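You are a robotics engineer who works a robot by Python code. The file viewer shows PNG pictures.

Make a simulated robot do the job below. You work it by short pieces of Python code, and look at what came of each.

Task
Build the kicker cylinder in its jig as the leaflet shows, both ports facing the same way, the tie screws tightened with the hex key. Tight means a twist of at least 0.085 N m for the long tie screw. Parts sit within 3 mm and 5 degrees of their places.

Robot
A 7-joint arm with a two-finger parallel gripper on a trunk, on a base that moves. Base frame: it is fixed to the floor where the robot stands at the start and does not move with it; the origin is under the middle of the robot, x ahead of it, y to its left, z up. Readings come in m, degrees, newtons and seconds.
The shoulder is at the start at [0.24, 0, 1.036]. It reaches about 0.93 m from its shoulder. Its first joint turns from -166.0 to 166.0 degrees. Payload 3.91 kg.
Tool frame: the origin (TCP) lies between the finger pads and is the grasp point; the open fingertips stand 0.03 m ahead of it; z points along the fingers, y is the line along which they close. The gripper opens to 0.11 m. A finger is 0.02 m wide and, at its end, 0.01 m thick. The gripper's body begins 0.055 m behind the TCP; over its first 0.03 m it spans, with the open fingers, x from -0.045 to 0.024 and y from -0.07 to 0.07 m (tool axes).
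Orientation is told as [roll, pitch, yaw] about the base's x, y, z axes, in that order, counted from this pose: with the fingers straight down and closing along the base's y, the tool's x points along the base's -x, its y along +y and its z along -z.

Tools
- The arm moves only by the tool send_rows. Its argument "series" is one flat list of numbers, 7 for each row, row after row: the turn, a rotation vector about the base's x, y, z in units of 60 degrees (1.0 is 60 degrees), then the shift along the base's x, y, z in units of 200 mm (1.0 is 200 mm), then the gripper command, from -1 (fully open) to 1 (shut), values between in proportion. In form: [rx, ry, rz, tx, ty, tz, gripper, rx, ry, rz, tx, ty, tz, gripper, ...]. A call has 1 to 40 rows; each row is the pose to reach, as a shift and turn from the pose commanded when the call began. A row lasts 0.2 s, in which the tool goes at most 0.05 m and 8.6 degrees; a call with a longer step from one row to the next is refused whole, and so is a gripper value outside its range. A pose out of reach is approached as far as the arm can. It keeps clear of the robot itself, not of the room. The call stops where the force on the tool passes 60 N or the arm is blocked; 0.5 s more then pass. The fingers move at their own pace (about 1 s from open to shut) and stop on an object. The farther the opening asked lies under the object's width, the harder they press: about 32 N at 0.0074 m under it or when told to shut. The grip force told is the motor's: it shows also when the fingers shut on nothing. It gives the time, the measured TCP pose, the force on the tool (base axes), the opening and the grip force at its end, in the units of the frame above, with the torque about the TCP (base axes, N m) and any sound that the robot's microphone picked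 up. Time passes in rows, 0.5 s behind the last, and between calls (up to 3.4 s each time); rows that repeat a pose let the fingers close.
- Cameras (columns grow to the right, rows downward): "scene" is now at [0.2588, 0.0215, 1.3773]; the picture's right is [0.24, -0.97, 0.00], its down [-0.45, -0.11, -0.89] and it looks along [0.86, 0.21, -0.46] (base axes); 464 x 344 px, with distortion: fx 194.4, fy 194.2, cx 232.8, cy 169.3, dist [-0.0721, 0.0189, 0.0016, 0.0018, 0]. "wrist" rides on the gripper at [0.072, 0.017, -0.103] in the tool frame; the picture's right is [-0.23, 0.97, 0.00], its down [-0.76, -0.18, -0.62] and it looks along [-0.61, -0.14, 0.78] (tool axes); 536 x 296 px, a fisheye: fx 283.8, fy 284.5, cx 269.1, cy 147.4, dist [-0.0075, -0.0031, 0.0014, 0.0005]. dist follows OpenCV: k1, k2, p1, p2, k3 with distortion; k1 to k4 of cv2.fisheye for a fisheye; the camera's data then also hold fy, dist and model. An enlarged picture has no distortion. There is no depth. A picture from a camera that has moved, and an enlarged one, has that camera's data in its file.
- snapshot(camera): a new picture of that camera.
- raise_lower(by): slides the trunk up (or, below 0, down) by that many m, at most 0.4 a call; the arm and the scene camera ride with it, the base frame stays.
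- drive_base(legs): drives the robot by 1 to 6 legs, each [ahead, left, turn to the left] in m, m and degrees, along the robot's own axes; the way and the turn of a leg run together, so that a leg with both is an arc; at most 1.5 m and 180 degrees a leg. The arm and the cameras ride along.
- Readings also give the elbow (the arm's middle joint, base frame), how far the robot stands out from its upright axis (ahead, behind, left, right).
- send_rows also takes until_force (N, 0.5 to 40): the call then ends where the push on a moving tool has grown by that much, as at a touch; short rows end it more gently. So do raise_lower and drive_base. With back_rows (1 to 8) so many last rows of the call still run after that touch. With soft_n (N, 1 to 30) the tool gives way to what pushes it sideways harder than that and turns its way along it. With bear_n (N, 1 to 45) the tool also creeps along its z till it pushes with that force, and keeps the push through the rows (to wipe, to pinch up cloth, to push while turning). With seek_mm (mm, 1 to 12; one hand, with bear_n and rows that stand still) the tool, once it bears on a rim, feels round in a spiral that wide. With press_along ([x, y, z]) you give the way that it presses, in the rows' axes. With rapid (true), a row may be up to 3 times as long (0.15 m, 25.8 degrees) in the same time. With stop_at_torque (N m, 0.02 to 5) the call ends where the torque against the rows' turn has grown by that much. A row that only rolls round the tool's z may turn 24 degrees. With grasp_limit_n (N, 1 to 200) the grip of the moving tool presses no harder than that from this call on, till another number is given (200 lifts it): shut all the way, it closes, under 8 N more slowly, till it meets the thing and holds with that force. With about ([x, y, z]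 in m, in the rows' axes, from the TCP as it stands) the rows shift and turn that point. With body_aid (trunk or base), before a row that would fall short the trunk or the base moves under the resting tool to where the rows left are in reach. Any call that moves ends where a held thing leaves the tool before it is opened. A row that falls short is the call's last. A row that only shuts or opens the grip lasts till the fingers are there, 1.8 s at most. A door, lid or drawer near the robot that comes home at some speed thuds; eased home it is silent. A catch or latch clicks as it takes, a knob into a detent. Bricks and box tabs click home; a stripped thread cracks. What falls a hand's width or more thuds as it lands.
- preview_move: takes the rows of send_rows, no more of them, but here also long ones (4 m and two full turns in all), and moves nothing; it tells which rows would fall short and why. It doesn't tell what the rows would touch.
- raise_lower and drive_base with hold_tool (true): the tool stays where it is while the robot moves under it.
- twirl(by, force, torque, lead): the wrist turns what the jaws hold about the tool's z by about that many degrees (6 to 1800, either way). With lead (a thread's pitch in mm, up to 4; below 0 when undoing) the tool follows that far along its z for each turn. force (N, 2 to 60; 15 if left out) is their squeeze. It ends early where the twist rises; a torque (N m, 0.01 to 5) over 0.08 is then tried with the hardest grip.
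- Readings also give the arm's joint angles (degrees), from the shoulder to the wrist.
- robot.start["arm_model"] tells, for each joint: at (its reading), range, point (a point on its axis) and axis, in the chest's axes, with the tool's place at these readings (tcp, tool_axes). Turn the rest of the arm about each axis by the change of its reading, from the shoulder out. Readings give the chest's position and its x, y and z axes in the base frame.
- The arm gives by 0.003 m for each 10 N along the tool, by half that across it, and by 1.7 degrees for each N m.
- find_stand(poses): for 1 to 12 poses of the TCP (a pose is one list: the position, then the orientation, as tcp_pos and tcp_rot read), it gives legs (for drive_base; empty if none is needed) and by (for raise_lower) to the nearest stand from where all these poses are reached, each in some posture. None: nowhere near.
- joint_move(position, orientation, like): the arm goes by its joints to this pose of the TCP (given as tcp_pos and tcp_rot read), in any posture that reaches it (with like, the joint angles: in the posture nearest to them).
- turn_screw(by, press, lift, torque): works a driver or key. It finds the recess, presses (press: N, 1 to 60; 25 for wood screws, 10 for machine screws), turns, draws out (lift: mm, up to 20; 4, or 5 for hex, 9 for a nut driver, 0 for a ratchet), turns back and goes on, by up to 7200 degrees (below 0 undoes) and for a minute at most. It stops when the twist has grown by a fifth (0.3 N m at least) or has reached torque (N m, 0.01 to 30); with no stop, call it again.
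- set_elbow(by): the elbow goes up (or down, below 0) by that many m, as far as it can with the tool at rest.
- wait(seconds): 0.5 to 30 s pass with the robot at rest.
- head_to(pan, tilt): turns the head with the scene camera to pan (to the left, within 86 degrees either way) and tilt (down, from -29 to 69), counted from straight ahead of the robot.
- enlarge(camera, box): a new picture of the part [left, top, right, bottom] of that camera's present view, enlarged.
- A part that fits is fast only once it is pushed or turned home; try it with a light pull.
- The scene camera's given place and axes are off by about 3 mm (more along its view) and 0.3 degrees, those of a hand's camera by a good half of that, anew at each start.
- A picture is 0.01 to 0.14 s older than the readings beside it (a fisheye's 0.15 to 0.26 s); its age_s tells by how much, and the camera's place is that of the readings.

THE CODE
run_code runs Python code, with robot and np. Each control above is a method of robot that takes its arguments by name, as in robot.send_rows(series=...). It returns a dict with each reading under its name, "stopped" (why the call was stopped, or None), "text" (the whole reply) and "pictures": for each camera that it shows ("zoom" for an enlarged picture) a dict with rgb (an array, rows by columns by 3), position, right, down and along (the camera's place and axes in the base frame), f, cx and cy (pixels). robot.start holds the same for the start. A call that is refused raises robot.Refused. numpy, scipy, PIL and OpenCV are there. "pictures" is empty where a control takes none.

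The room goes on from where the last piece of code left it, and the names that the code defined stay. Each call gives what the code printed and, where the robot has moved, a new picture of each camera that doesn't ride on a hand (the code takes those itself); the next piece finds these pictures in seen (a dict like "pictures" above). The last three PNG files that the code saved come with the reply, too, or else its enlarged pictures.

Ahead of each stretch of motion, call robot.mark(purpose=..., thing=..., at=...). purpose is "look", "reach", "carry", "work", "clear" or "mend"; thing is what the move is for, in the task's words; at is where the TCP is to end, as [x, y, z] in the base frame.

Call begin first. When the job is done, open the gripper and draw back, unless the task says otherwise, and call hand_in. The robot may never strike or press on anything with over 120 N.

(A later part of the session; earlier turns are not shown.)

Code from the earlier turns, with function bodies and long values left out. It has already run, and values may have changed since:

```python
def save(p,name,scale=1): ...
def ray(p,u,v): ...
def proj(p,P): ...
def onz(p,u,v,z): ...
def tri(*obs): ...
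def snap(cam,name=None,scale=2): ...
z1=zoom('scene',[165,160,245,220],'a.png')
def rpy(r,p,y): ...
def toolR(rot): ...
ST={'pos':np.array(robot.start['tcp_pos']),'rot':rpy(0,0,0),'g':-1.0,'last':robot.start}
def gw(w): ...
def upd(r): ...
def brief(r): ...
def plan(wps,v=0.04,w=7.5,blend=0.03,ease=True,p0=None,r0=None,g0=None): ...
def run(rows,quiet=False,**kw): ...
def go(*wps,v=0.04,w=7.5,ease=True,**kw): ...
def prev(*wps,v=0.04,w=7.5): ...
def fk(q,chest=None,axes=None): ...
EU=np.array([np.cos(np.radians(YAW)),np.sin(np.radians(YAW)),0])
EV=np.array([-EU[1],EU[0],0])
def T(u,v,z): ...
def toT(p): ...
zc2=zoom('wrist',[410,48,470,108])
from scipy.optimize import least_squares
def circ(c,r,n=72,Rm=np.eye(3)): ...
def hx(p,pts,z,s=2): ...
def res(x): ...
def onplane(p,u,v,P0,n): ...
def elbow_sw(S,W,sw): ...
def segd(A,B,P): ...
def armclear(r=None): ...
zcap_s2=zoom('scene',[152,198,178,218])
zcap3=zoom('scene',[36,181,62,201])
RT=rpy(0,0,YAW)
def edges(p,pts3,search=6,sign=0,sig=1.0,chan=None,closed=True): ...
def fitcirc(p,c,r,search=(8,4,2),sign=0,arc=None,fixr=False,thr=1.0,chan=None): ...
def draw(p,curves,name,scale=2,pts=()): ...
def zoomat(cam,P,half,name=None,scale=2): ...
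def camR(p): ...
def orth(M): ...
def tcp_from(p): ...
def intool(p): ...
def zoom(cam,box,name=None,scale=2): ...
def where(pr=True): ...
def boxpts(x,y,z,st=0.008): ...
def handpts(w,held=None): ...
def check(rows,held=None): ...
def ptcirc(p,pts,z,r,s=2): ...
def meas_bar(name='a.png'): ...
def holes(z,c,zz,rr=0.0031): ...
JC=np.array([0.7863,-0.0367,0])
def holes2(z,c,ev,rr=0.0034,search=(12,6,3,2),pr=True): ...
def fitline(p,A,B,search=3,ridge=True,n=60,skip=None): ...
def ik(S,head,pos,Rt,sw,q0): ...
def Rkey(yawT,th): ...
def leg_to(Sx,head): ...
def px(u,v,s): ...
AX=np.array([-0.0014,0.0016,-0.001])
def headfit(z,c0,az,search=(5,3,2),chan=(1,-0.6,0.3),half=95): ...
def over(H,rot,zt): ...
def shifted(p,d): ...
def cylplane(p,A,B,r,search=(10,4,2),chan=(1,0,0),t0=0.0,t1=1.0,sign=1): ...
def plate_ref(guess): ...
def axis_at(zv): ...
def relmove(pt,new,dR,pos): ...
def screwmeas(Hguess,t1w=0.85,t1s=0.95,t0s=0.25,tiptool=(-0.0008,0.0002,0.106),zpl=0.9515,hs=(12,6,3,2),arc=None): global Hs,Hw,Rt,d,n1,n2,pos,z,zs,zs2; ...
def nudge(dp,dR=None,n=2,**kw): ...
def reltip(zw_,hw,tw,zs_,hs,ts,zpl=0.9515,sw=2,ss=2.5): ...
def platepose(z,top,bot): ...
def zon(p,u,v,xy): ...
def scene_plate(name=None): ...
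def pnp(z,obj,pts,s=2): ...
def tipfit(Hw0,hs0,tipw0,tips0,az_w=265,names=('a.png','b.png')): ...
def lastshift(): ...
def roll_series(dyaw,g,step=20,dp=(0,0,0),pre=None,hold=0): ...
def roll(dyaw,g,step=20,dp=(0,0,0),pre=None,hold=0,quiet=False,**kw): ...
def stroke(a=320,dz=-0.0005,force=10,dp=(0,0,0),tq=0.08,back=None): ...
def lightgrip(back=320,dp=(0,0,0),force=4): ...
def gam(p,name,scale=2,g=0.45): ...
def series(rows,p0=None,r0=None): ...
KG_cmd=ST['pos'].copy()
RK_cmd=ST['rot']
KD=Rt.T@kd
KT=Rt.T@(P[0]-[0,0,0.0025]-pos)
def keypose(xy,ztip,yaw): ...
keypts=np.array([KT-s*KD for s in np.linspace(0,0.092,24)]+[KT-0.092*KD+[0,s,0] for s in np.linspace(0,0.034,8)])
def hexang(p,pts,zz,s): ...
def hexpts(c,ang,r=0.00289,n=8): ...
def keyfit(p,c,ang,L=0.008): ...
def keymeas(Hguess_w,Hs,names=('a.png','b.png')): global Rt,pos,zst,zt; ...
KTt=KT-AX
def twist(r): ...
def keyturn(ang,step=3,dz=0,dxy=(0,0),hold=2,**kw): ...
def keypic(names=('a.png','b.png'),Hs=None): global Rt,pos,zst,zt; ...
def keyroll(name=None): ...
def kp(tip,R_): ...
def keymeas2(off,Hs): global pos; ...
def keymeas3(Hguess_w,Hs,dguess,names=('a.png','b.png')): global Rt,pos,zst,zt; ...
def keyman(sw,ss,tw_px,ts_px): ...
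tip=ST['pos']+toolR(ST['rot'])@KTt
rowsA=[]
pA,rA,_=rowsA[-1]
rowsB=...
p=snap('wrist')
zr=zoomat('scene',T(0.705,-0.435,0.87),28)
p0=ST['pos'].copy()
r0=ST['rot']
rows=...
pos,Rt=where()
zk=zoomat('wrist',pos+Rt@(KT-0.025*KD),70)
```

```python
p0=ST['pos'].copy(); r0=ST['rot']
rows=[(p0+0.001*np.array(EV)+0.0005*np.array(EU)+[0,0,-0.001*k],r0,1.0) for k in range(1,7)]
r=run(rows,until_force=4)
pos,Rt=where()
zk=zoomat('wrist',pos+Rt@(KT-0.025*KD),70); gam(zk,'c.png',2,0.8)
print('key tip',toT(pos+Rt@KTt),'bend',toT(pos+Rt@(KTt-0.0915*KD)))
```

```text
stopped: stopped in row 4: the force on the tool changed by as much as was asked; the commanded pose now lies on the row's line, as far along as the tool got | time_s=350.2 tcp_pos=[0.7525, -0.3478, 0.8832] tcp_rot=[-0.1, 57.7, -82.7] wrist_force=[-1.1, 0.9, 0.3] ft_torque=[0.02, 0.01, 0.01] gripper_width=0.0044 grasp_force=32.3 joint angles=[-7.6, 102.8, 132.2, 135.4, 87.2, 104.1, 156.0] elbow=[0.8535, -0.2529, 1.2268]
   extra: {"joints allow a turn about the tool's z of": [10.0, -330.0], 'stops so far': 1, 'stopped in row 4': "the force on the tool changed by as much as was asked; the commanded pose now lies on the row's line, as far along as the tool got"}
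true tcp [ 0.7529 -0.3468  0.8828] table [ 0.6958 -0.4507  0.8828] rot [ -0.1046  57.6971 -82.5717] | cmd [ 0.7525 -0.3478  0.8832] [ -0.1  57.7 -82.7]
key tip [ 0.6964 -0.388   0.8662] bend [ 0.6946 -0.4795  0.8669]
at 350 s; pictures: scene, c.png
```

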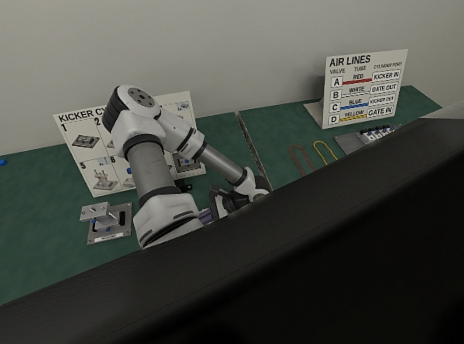

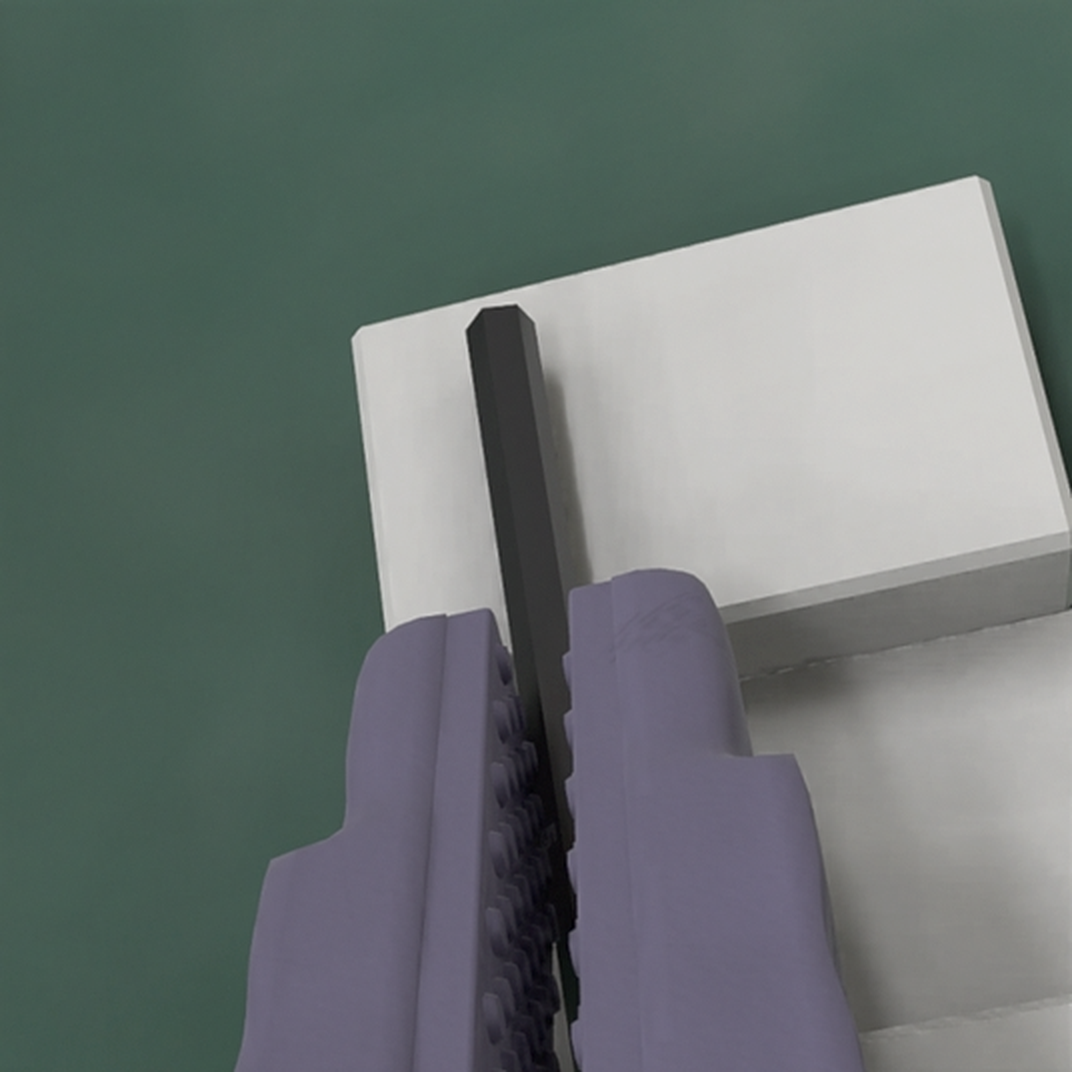

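```python
p0=ST['pos'].copy(); r0=ST['rot']
robot.mark(purpose='clear',thing='hex key',at=[float(x) for x in p0+[0,0,0.05]])
rows=[(p0,r0,gw(w)) for w in (0.012,0.022)]
r=run(rows)
pos,Rt=where()
p=snap('wrist'); gam(p,'a.png',2,0.8)
zr=zoomat('scene',T(0.705,-0.445,0.87),28); gam(zr,'b.png',2,0.8)
zk=zoomat('wrist',pos+Rt@(KT-0.045*KD),85); gam(zk,'c.png',2,0.8)
```

```text
stopped: None | time_s=351.4 tcp_pos=[0.7536, -0.3485, 0.8834] tcp_rot=[-0.1, 57.7, -82.7] wrist_force=[-0.4, 0.4, -0.2] ft_torque=[0.03, -0.02, -0.01] gripper_width=0.0222 grasp_force=0.0 joint angles=[-7.7, 102.9, 132.0, 135.5, 87.1, 104.2, 156.0] elbow=[0.8518, -0.2529, 1.227]
   extra: {'mean force': [0.09, 0.27, 0.01], "joints allow a turn about the tool's z of": [10.0, -330.0], 'stops so far': 1}
true tcp [ 0.7516 -0.3476  0.8846] table [ 0.6943 -0.4513  0.8846] rot [ -0.14    57.5696 -82.5821] | cmd [ 0.7525 -0.3478  0.8832] [ -0.1  57.7 -82.7]
at 351 s; pictures: scene, a.png, b.png, c.png
```

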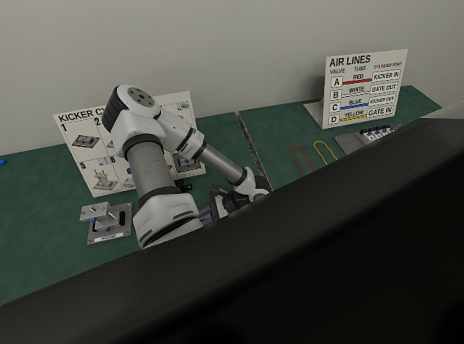

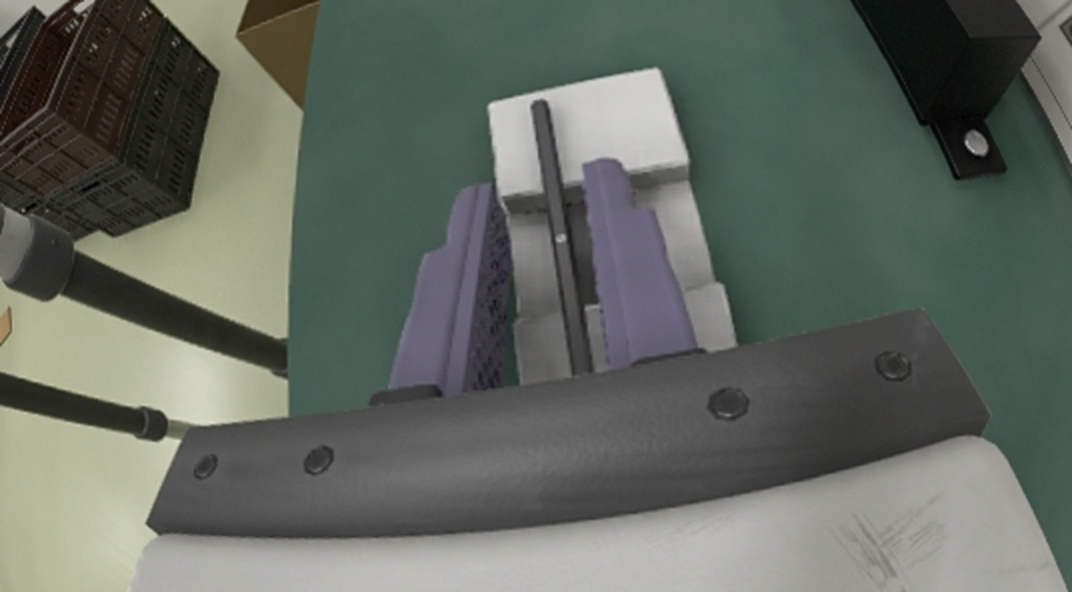

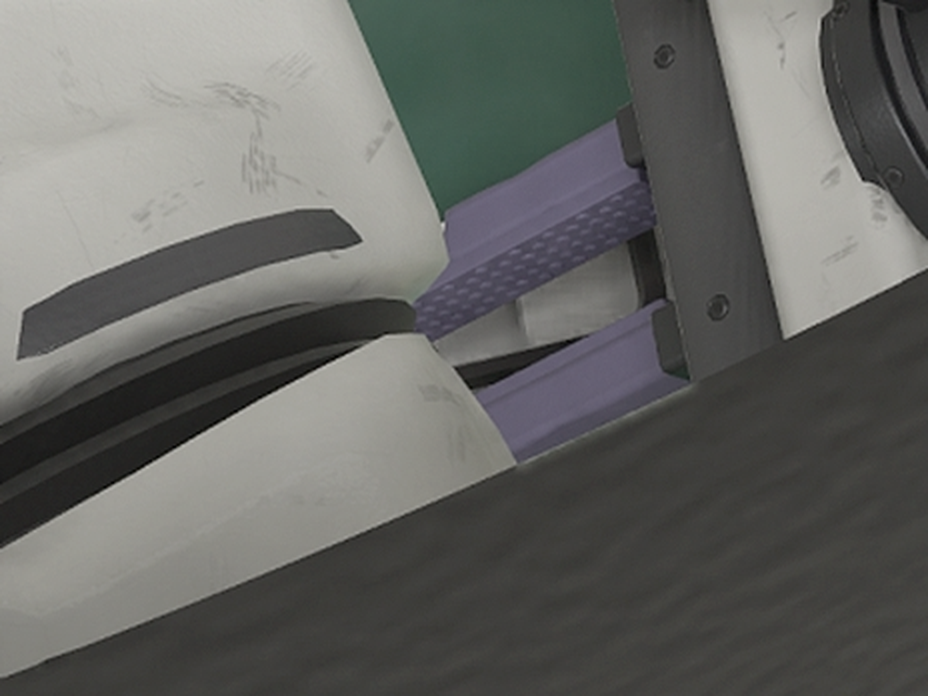

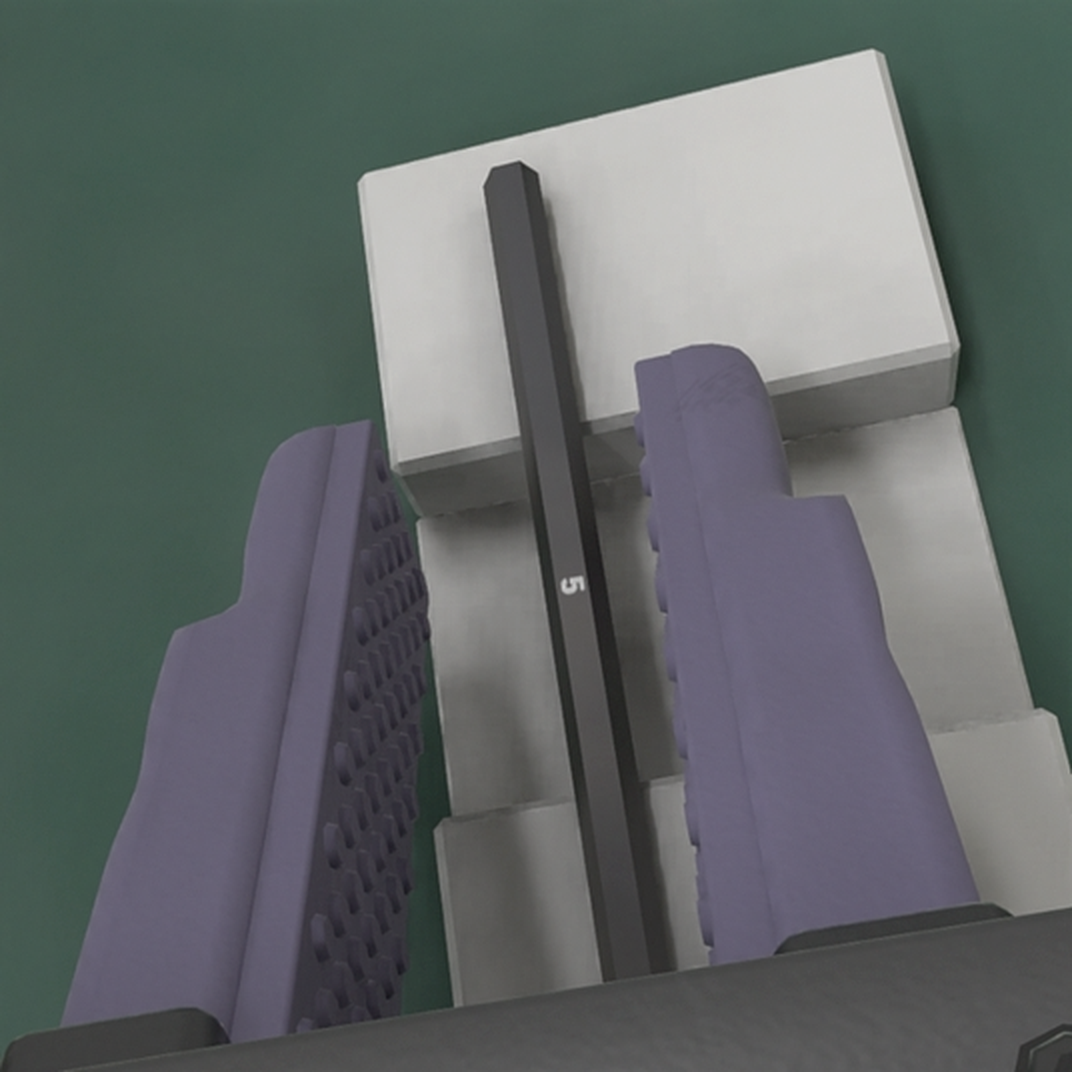

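```python
gam(zc2,'a.png',1.5,0.8); gam(zcap3,'b.png',1.5,0.8)
zcap4=zoom('scene',[0,150,28,172]); gam(zcap4,'c.png',1.5,0.8)
for z in (zc2,zcap3,zcap_s2,z1,zcap4): print(z['position'],z['rgb'].shape,z['f'])
print(ST['last']['text'])
```

```text
[0.9504 0.2854 1.1833] (536, 536, 3) 1469.8
[0.5206 0.0281 1.4592] (348, 464, 3) 2839.7
[0.5437 0.0799 1.3772] (348, 464, 3) 2839.7
[0.2588 0.0215 1.3773] (348, 464, 3) 1112.4
[ 0.525  -0.4169  1.4697] (348, 464, 3) 2800.8
time_s: 351.4
tcp_pos: [0.7536, -0.3485, 0.8834]
tcp_rot: [-0.1, 57.7, -82.7]
wrist_force: [-0.4, 0.4, -0.2]
mean force: [0.09, 0.27, 0.01]
ft_torque: [0.03, -0.02, -0.01]
gripper_width: 0.0222
grasp_force: 0.0
joint angles: [-7.7, 102.9, 132.0, 135.5, 87.1, 104.2, 156.0]
elbow: [0.8518, -0.2529, 1.227]
joints allow a turn about the tool's z of: [10.0, -330.0]
trunk travel left (down, up): [-0.684, -0.002]
robot x, y, heading: [0.2885, -0.4613, 18.3]
stands out: [0.664, 0.34, 0.34, 0.34]
chest position: [0.4249, -0.417, 1.1688]
chest axes: [[0.9495, 0.3139, 0.0], [-0.3139, 0.9495, 0.0], [0.0, 0.0, 1.0]]
head pan, tilt: [-25.0, 55.0]
stops so far: 1
at 351 s; pictures: a.png, b.png, c.png
```

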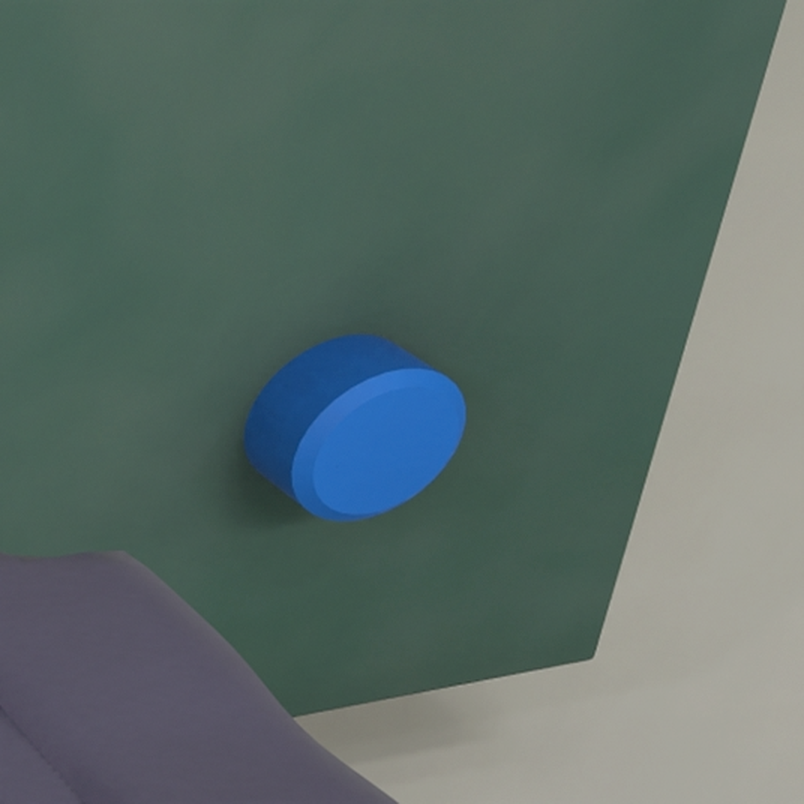

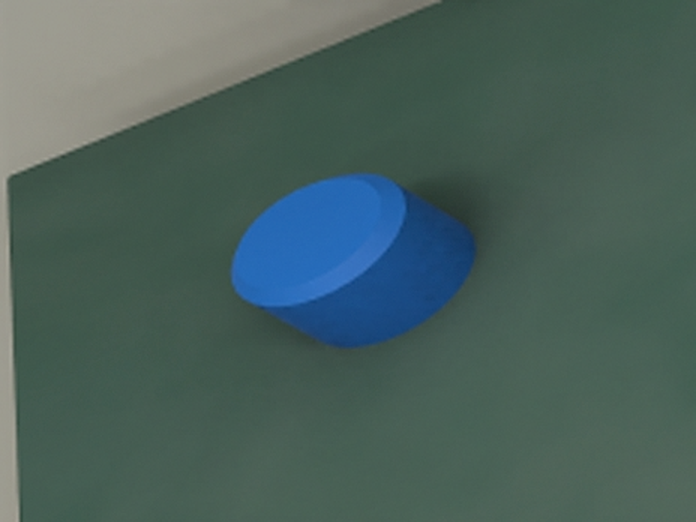

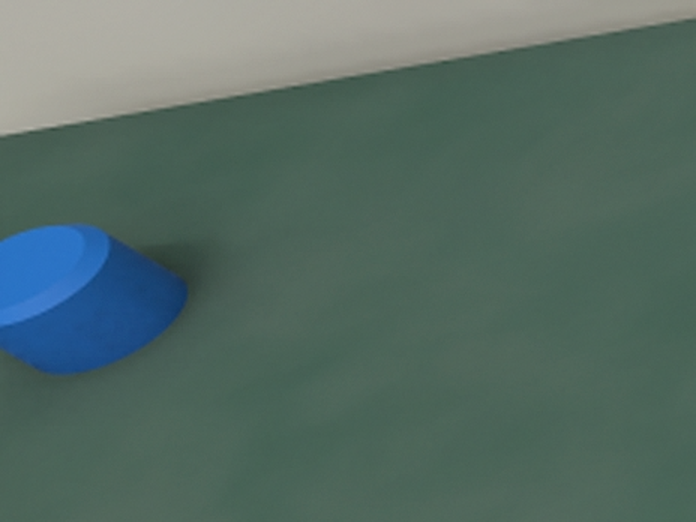

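```python
import cv2
def bluemask(p):
    im=p['rgb'].astype(float); b=(im[...,2]-im[...,1]*0.5-im[...,0]*0.5)/(im.sum(2)+20)
    b=cv2.resize(b.astype(np.float32),None,fx=4,fy=4,interpolation=cv2.INTER_LINEAR); m=(b>0.15).astype(np.uint8)
    n,l,st,_=cv2.connectedComponentsWithStats(m); k=1+np.argmax(st[1:,4]); c=cv2.findContours((l==k).astype(np.uint8),cv2.RETR_EXTERNAL,cv2.CHAIN_APPROX_NONE)[0][0][:,0]
    return (c+0.5)/4-0.5
def cappts(c,R,H,ch=0.002,n=72): return np.vstack([circ(c,R,n),circ(c+[0,0,H-ch],R,n),circ(c+[0,0,H],R-ch,n)])
def capfit(p,z0=0.85,RH=None):
    C=bluemask(p); a=np.radians(np.arange(0,360,5)); D=np.c_[np.cos(a),np.sin(a)]; h=(C@D.T).max(0); c0=onz(p,*C.mean(0),z0+0.01)
    def res(x):
        R,H=(x[2],x[3]) if RH is None else RH
        return (proj(p,cappts(np.array([x[0],x[1],z0]),R,H))@D.T).max(0)-h
    o=least_squares(res,[c0[0],c0[1],0.018,0.02],x_scale=0.001,loss='soft_l1'); return o.x,np.abs(o.fun).mean()
for z in (zc2,zcap3,zcap_s2):
    x,e=capfit(z); print(x,toT(np.r_[x[:2],0.85]),round(e,2))
print(RT,JC)
```

```text
[1.1065 0.5107 0.0121 0.0162] [1.168  0.3477 0.85  ] 0.12
[1.1054 0.5067 0.012  0.0161] [1.1664 0.3438 0.85  ] 0.15
[1.1074 0.5092 0.012  0.0163] [1.1688 0.3461 0.85  ] 0.13
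Rotation.from_matrix(array([[ 0.9898, -0.1426,  0.    ],
                            [ 0.1426,  0.9898,  0.    ],
                            [ 0.    ,  0.    ,  1.    ]])) [ 0.7863 -0.0367  0.    ]
at 351 s; pictures: none, as the robot has not moved
```

```python
p=snap('wrist'); gam(p,'a.png',2,0.7)
for nm,pt in dict(crate1=(218,72),crate2=(190,210),crate3=(115,237),box=(303,108)).items():
    X=hx(p,[pt],0.0,2)[0]; print(nm,X,toT(X))
zf=zoom('wrist',[0,0,170,170]); gam(zf,'b.png',2,0.7)
CAP=np.array([1.1065,0.5095,0.85])
print(robot.find_stand(poses=[[1.1065,0.5095,0.883,0,0,25],[1.1065,0.5095,0.96,0,0,25],[0.786,-0.037,0.99,0,0,8],[0.786,-0.037,1.03,0,0,8]])['text'])
```

```text
crate1 [-0.4925  0.7638  0.    ] [-0.3786  0.8262  0.    ]
crate2 [-0.4168  0.2481  0.    ] [-0.3771  0.305   0.    ]
crate3 [-0.7751  0.2102  0.    ] [-0.7372  0.3186  0.    ]
box [-0.0749  0.5073  0.    ] [-0.0017  0.5128  0.    ]
legs: [[0.3, 0.525, 0.0]]
by: 0.0
at 351 s; pictures: scene, a.png, b.png
```

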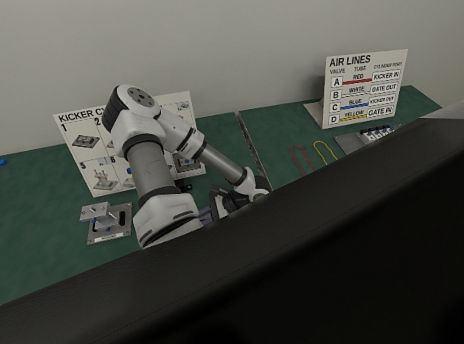

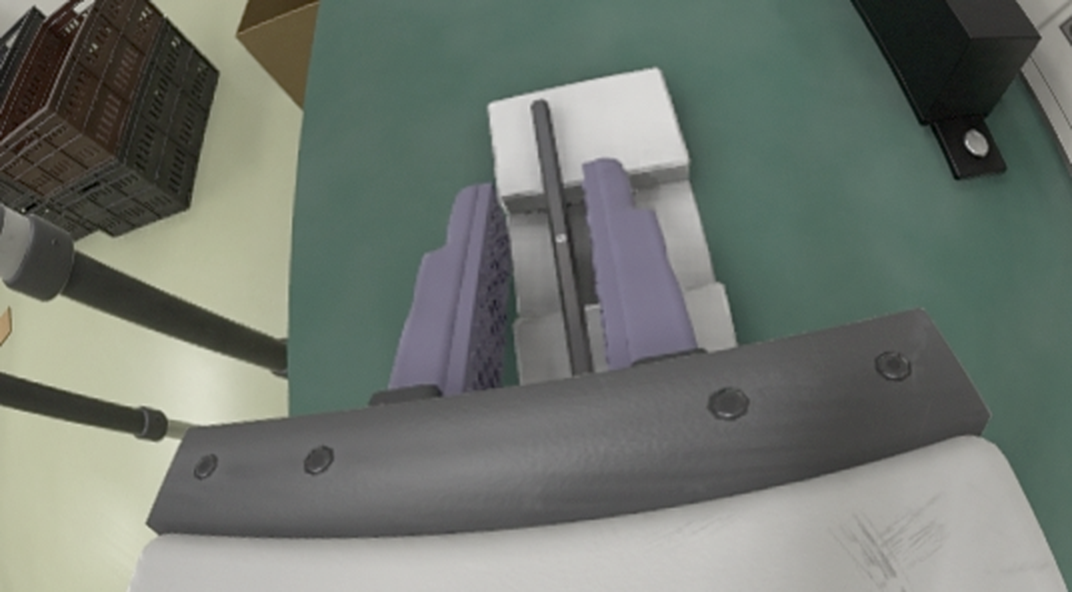

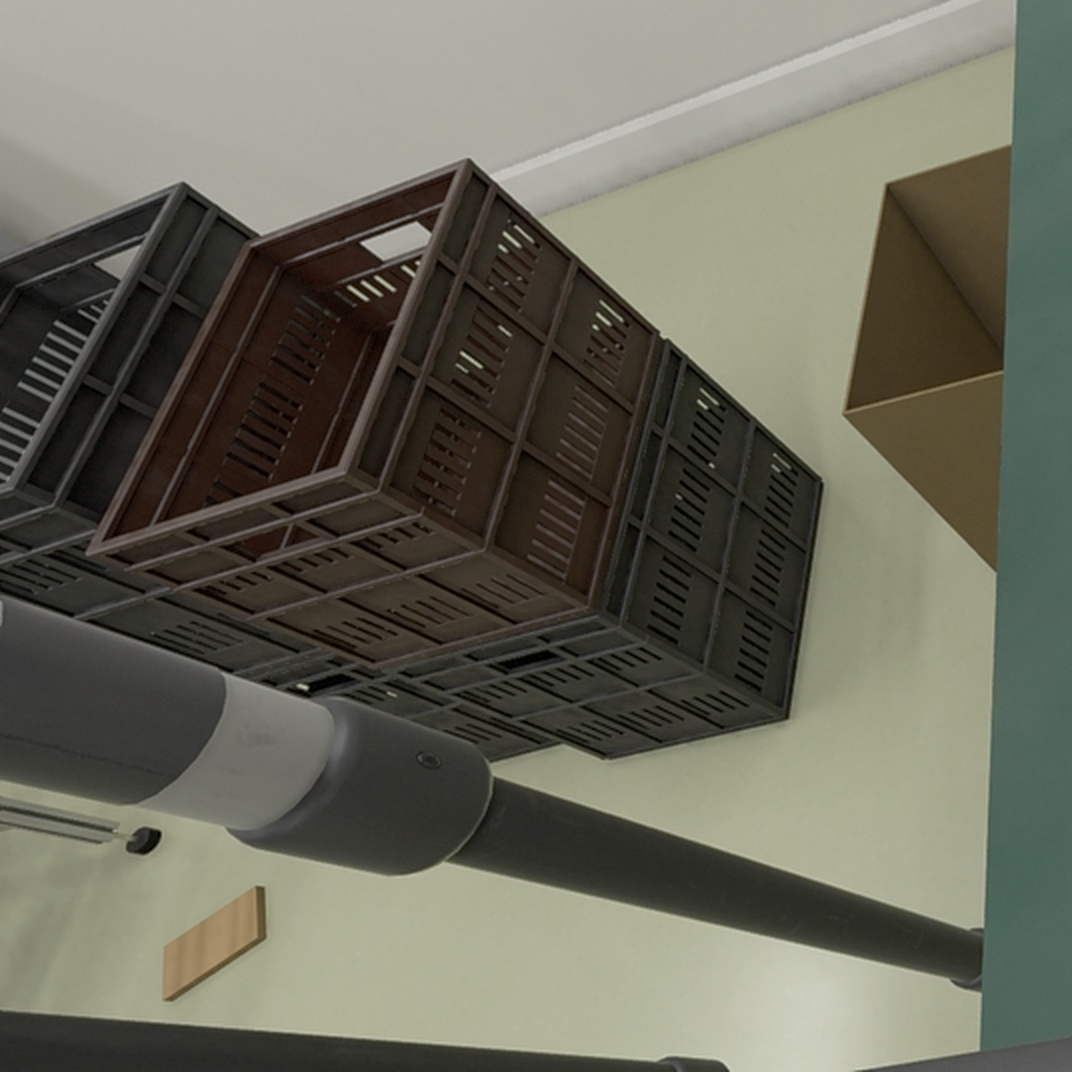

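```python
p0=ST['pos'].copy(); r0=ST['rot']
PT=T(0.80,-0.36,1.06)
rows=plan([(p0+[0,0,0.035],r0,gw(0.022),0.02),(T(0.735,-0.43,1.0),rpy(0,24,-32),gw(0.03)),(PT,rpy(0,-12,60),gw(0.046))],v=0.04,w=7.8)
check(rows); t=robot.preview_move(series=series(rows))['text']; print(t)
assert 'every row' in t
robot.mark(purpose='clear',thing='hex key',at=[float(x) for x in PT])
r=run(rows); armclear()
zr=zoomat('scene',T(0.705,-0.435,0.86),28); gam(zr,'a.png',2,0.8)
print(leg_to(T(0.54,0.065,0),8.2))
```

```text
24 rows; clearances {'leaflet': 0.134, 'assy': 0.159, 'block': 0.09}
every row is in reach
stopped: None | time_s=356.6 tcp_pos=[0.8425, -0.2424, 1.0603] tcp_rot=[-0.4, -12.1, 60.1] wrist_force=[0.0, -0.2, 0.5] ft_torque=[-0.04, 0.02, 0.0] gripper_width=0.0455 grasp_force=0.0 joint angles=[-73.1, 107.5, 79.2, 136.5, 82.0, 87.7, 73.2] elbow=[0.5455, -0.0441, 1.2845]
   extra: {"joints allow a turn about the tool's z of": [100.0, -130.0], 'stops so far': 1}
forearm axis to leaflet 0.303 swivel 77 shoulder [ 0.4596 -0.4557  1.1689]
[0.1261178835195112, 0.55456158482416, -10.093630149146424]
at 357 s; pictures: scene, a.png
```

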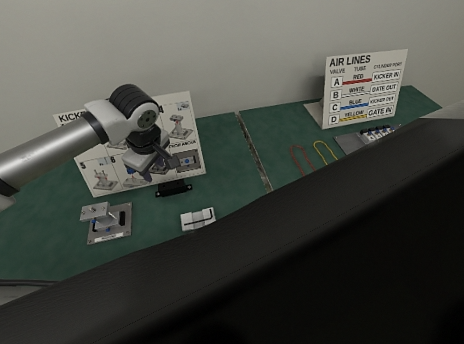

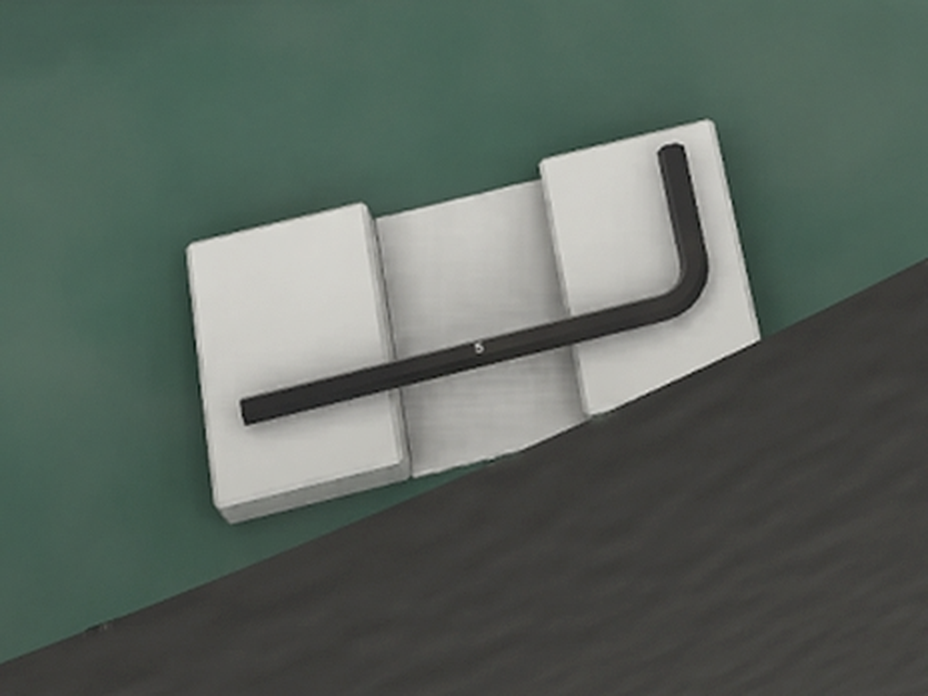

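```python
robot.mark(purpose='reach',thing='blue rod cap',at=[1.1065,0.5095,0.883])
r=robot.drive_base(legs=[leg_to(T(0.54,0.065,0),8.2)]); upd(r); brief(r); armclear(r)
print(r['text'])
p=snap('wrist'); gam(p,'a.png',2,0.8)
```

```text
stopped: None | time_s=361.6 tcp_pos=[0.8712, 0.2239, 1.0599] tcp_rot=[-0.2, -12.1, 49.5] wrist_force=[-0.8, -0.6, 0.0] ft_torque=[0.0, -0.01, -0.03] gripper_width=0.0455 grasp_force=0.0 joint angles=[-73.1, 107.5, 79.2, 136.5, 82.0, 87.7, 73.4] elbow=[0.6143, 0.4727, 1.2822]
   extra: {'stops so far': 1}
forearm axis to leaflet 0.270 swivel 77 shoulder [0.5413 0.0644 1.1682]
time_s: 361.6
tcp_pos: [0.8712, 0.2239, 1.0599]
tcp_rot: [-0.2, -12.1, 49.5]
wrist_force: [-0.8, -0.6, 0.0]
ft_torque: [0.0, -0.01, -0.03]
gripper_width: 0.0455
grasp_force: 0.0
joint angles: [-73.1, 107.5, 79.2, 136.5, 82.0, 87.7, 73.4]
elbow: [0.6143, 0.4727, 1.2822]
trunk travel left (down, up): [-0.684, -0.002]
robot x, y, heading: [0.2892, 0.1077, 7.7]
stands out: [0.637, 0.34, 0.387, 0.34]
chest position: [0.4275, 0.1275, 1.1682]
chest axes: [[0.9909, 0.1345, 0.0003], [-0.1345, 0.9909, 0.0], [-0.0003, 0.0, 1.0]]
head pan, tilt: [-25.0, 55.0]
stops so far: 1
at 362 s; pictures: scene, a.png
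```

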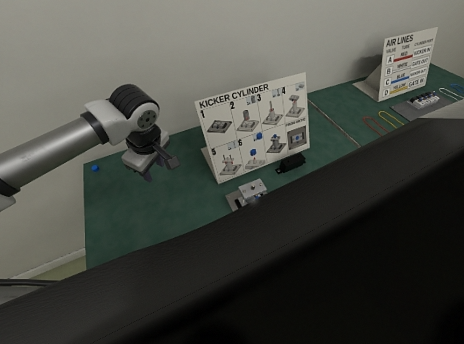

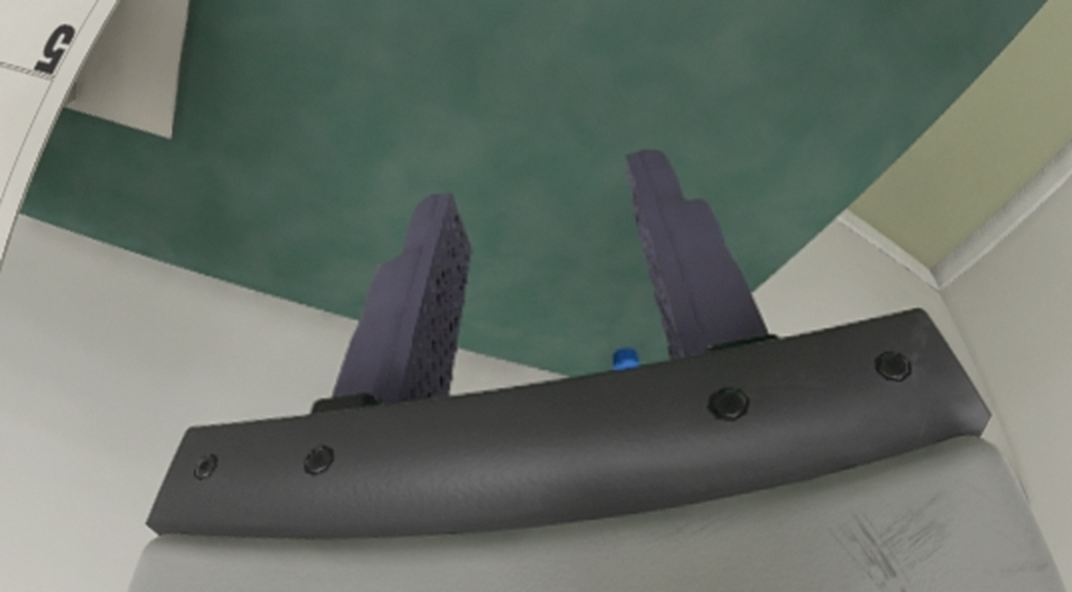

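```python
print('wall foot',[toT(x) for x in hx(p,[(850,212),(935,268)],0,2)])
zc5=zoomat('scene',CAP+[0,0,0.008],14); x,e=capfit(zc5); print(x,e)
zrod=zoomat('scene',np.r_[JC[:2],0.962],22); gam(zrod,'a.png',2,0.8)
zl=zoom('scene',[236,118,312,175]); gam(zl,'b.png',2.5,0.8)
RC=rpy(0,-12,52)
for yw in (35,45,52):
    R_=rpy(0,-12,yw); G=CAP+[0,0,0.0045]-toolR(R_)@np.array([0,0,0.03])
    rows=plan([(G+[0,0,0.045]-0.02*toolR(R_)[:,2],R_,gw(0.046)),(G,R_,gw(0.046),0.015)])
    H=G+handpts(0.046)@toolR(R_).T; print(yw,G,'max u',max(toT(h)[0] for h in H),robot.preview_move(series=series(rows))['text'])
```

```text
wall foot [array([1.2456, 1.4311, 0.    ]), array([1.2254, 2.0352, 0.    ])]
[1.1059 0.5077 0.012  0.0162] 0.14934998997768795
35 [1.1014 0.5059 0.8838] max u 1.222932682254527 every row is in reach
45 [1.1021 0.5051 0.8838] max u 1.2308830791140726 every row is in reach
52 [1.1027 0.5046 0.8838] max u 1.2353210218891726 every row is in reach
at 362 s; pictures: scene, a.png, b.png
```

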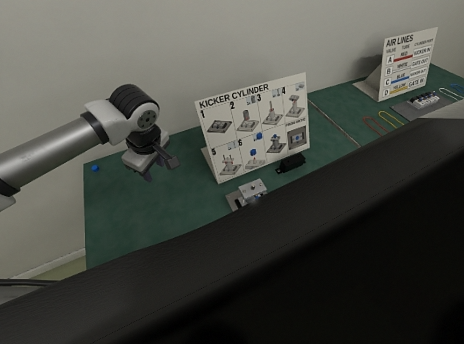

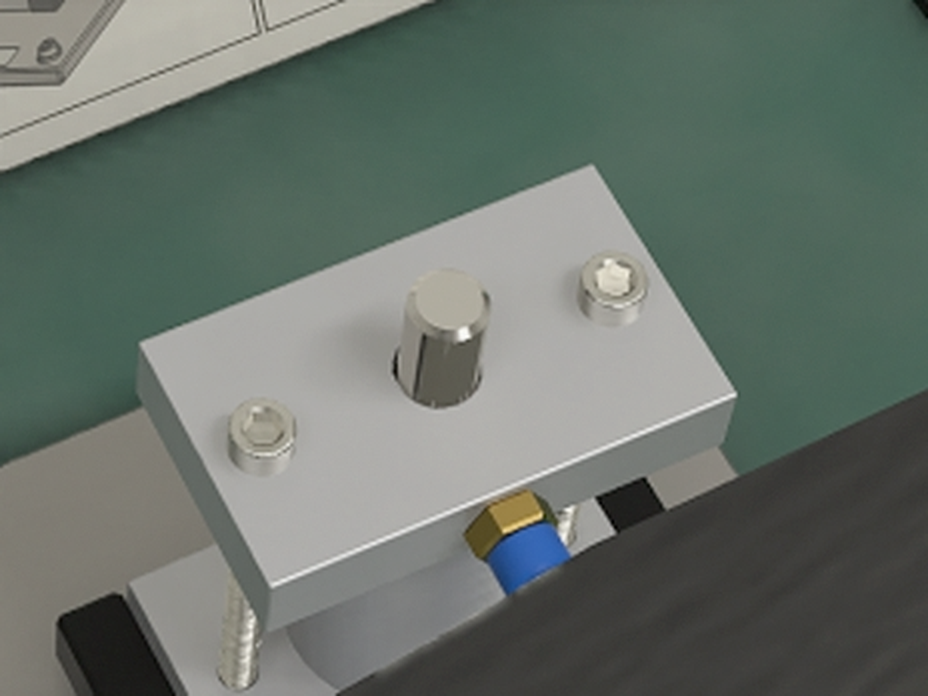

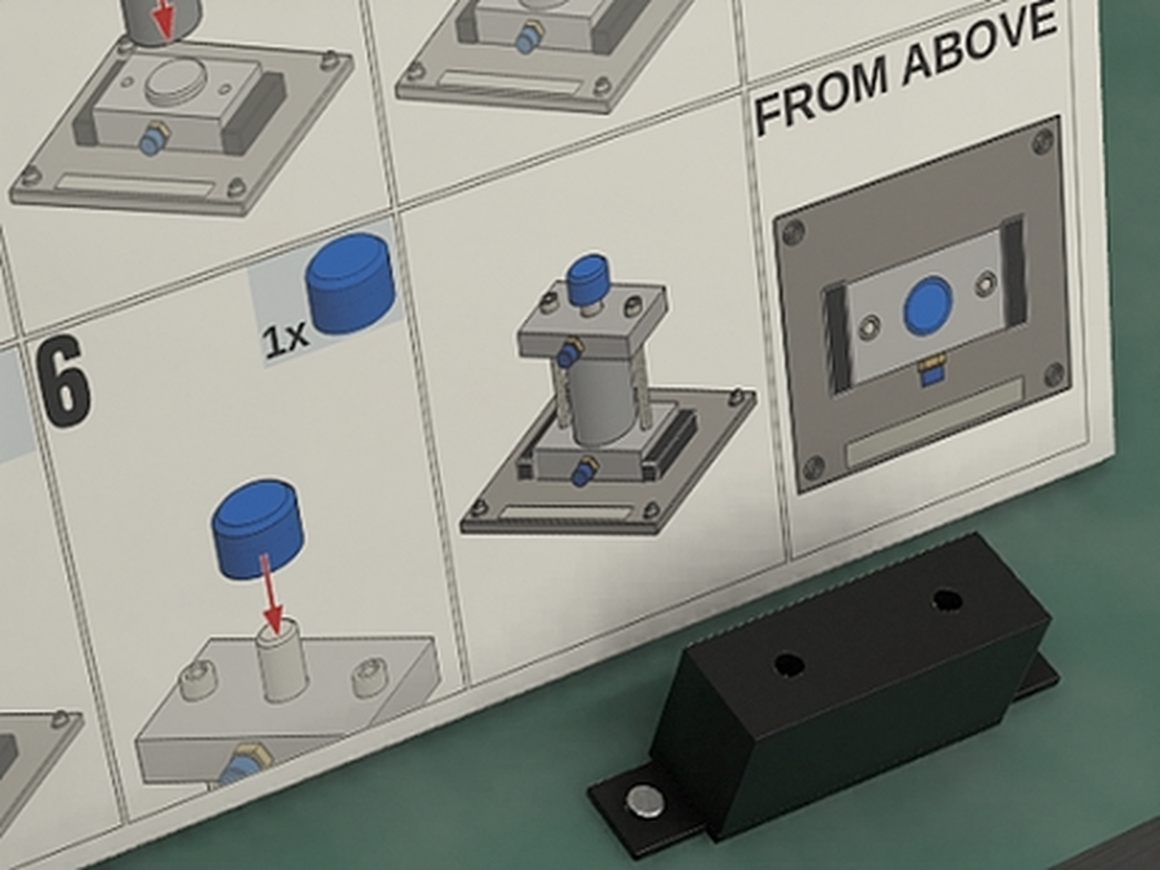

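```python
RC=rpy(0,-13,33); G=CAP+[0,0,0.0050]-toolR(RC)@np.array([0,0,0.03])
rows=plan([(G+[0,0,0.07]-0.03*toolR(RC)[:,2]-0.01*np.array(EU),RC,gw(0.046)),(G+[0,0,0.028],RC,gw(0.046),0.02)])
check(rows); t=robot.preview_move(series=series(rows+[(G,RC,gw(0.046))]))['text']; print(t); assert 'every row' in t
robot.mark(purpose='reach',thing='blue rod cap',at=[float(x) for x in G])
r=run(rows)
pos,Rt=where()
zc6=zoomat('wrist',CAP+[0,0,0.02],70); x,e=capfit(zc6); print(x,e); x,e=capfit(zc6,RH=(0.012,0.016)); print(x,e)
Cw=np.r_[x[:2],0.858]; print('cap middle in tool',Rt.T@(Cw-pos)-AX)
draw(zc6,[cappts(np.r_[x[:2],0.85],0.012,0.016,n=36)],'a.png')
zs=zoomat('scene',CAP+[0,0,0.04],30); gam(zs,'b.png',2,0.8)
```

```text
15 rows; clearances {'leaflet': 0.142, 'assy': 0.223, 'block': 0.412}
every row is in reach
stopped: None | time_s=365.0 tcp_pos=[1.1006, 0.5043, 0.9144] tcp_rot=[-0.1, -12.7, 32.9] wrist_force=[1.0, 0.5, -0.1] ft_torque=[0.0, -0.03, 0.03] gripper_width=0.0455 grasp_force=0.1 joint angles=[-58.4, 89.1, 97.4, 68.0, 95.6, 72.4, 143.6] elbow=[0.7039, 0.4556, 1.1567]
   extra: {"joints allow a turn about the tool's z of": [20.0, -320.0], 'stops so far': 1}
true tcp [1.1014 0.5045 0.9133] table [1.1621 0.3423 0.9133] rot [ -0.0703 -12.7086  32.9562] | cmd [1.1008 0.5058 0.9122] [  0. -13.  33.]
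[1.105  0.509  0.0119 0.0157] 0.1525014954006143
[1.105 0.509 0.018 0.02 ] 0.868123433321979
cap middle in tool [0.0083 0.0003 0.0562]
at 365 s; pictures: scene, a.png, b.png
```

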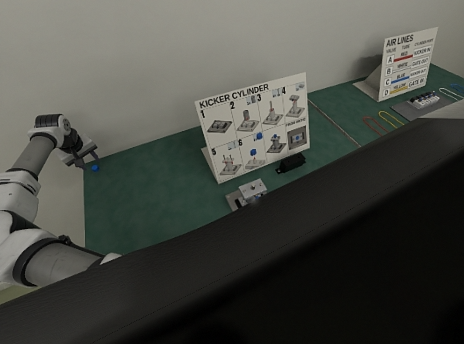

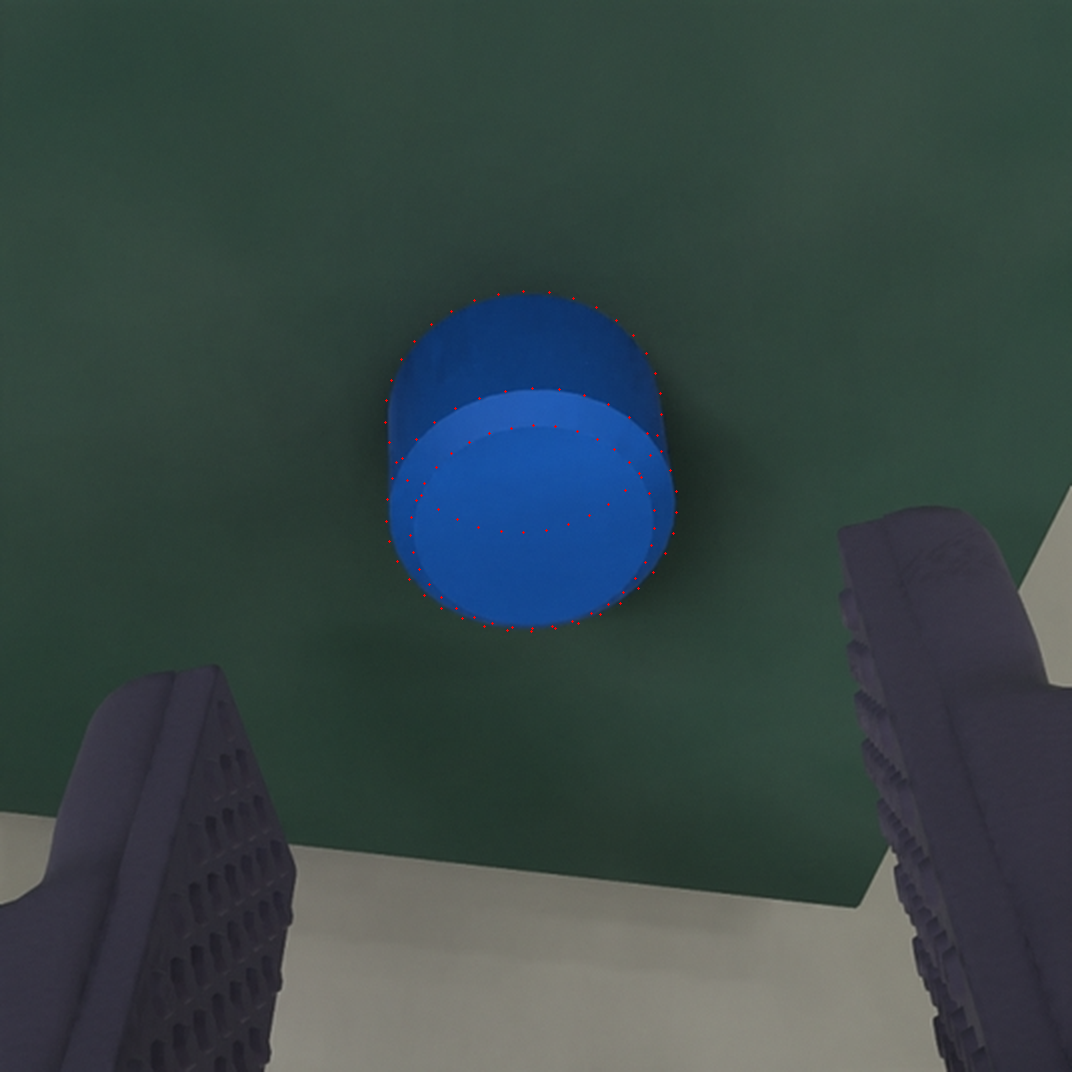

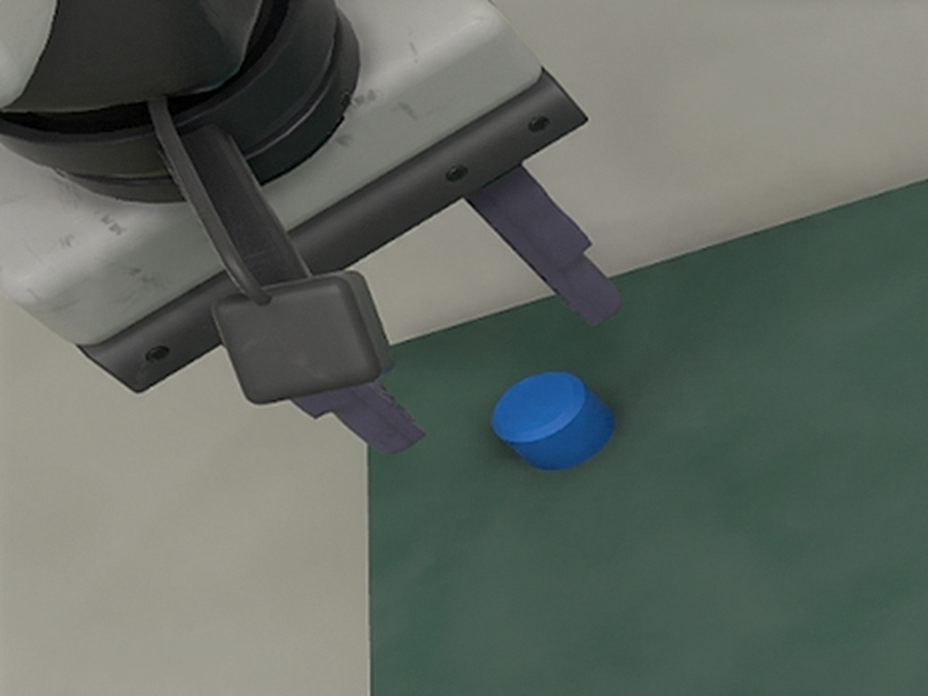

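```python
p0=ST['pos'].copy(); Rm=toolR(RC)
G=p0+[0,0,-0.0300]+Rm@np.array([0.001,0.0003,0])
rows=plan([(G,RC,gw(0.038))],v=0.010)
r=run(rows,until_force=6)
assert not r['stopped']
r=run([(G,RC,1.0)])
pos,Rt=where()
zc7=zoomat('wrist',CAP+[0,0,0.01],45); gam(zc7,'a.png',2,0.8)
zs=zoomat('scene',CAP+[0,0,0.02],16); gam(zs,'b.png',2,0.8)
```

```text
stopped: None | time_s=367.0 tcp_pos=[1.1005, 0.5057, 0.8829] tcp_rot=[0.0, -12.8, 32.8] wrist_force=[-0.4, 0.4, 0.0] ft_torque=[-0.03, 0.03, 0.0] gripper_width=0.038 grasp_force=0.1 joint angles=[-58.1, 86.8, 99.1, 67.2, 97.1, 69.9, 143.6] elbow=[0.707, 0.4545, 1.1449]
   extra: {"joints allow a turn about the tool's z of": [20.0, -320.0], 'stops so far': 1}
stopped: None | time_s=367.7 tcp_pos=[1.1005, 0.5058, 0.8828] tcp_rot=[0.0, -12.8, 32.8] wrist_force=[-0.1, -0.9, -0.5] ft_torque=[-0.01, 0.01, 0.01] gripper_width=0.023 grasp_force=31.8 joint angles=[-58.1, 86.8, 99.1, 67.1, 97.1, 69.9, 143.6] elbow=[0.707, 0.4545, 1.1449]
   extra: {'mean force': [-0.17, -0.11, 0.07], "joints allow a turn about the tool's z of": [20.0, -320.0], 'stops so far': 1}
true tcp [1.0992 0.5065 0.8822] table [1.1602 0.3446 0.8822] rot [  0.0788 -12.7493  32.995 ] | cmd [1.0999 0.5055 0.882 ] [  0. -13.  33.]
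at 368 s; pictures: scene, a.png, b.png
```

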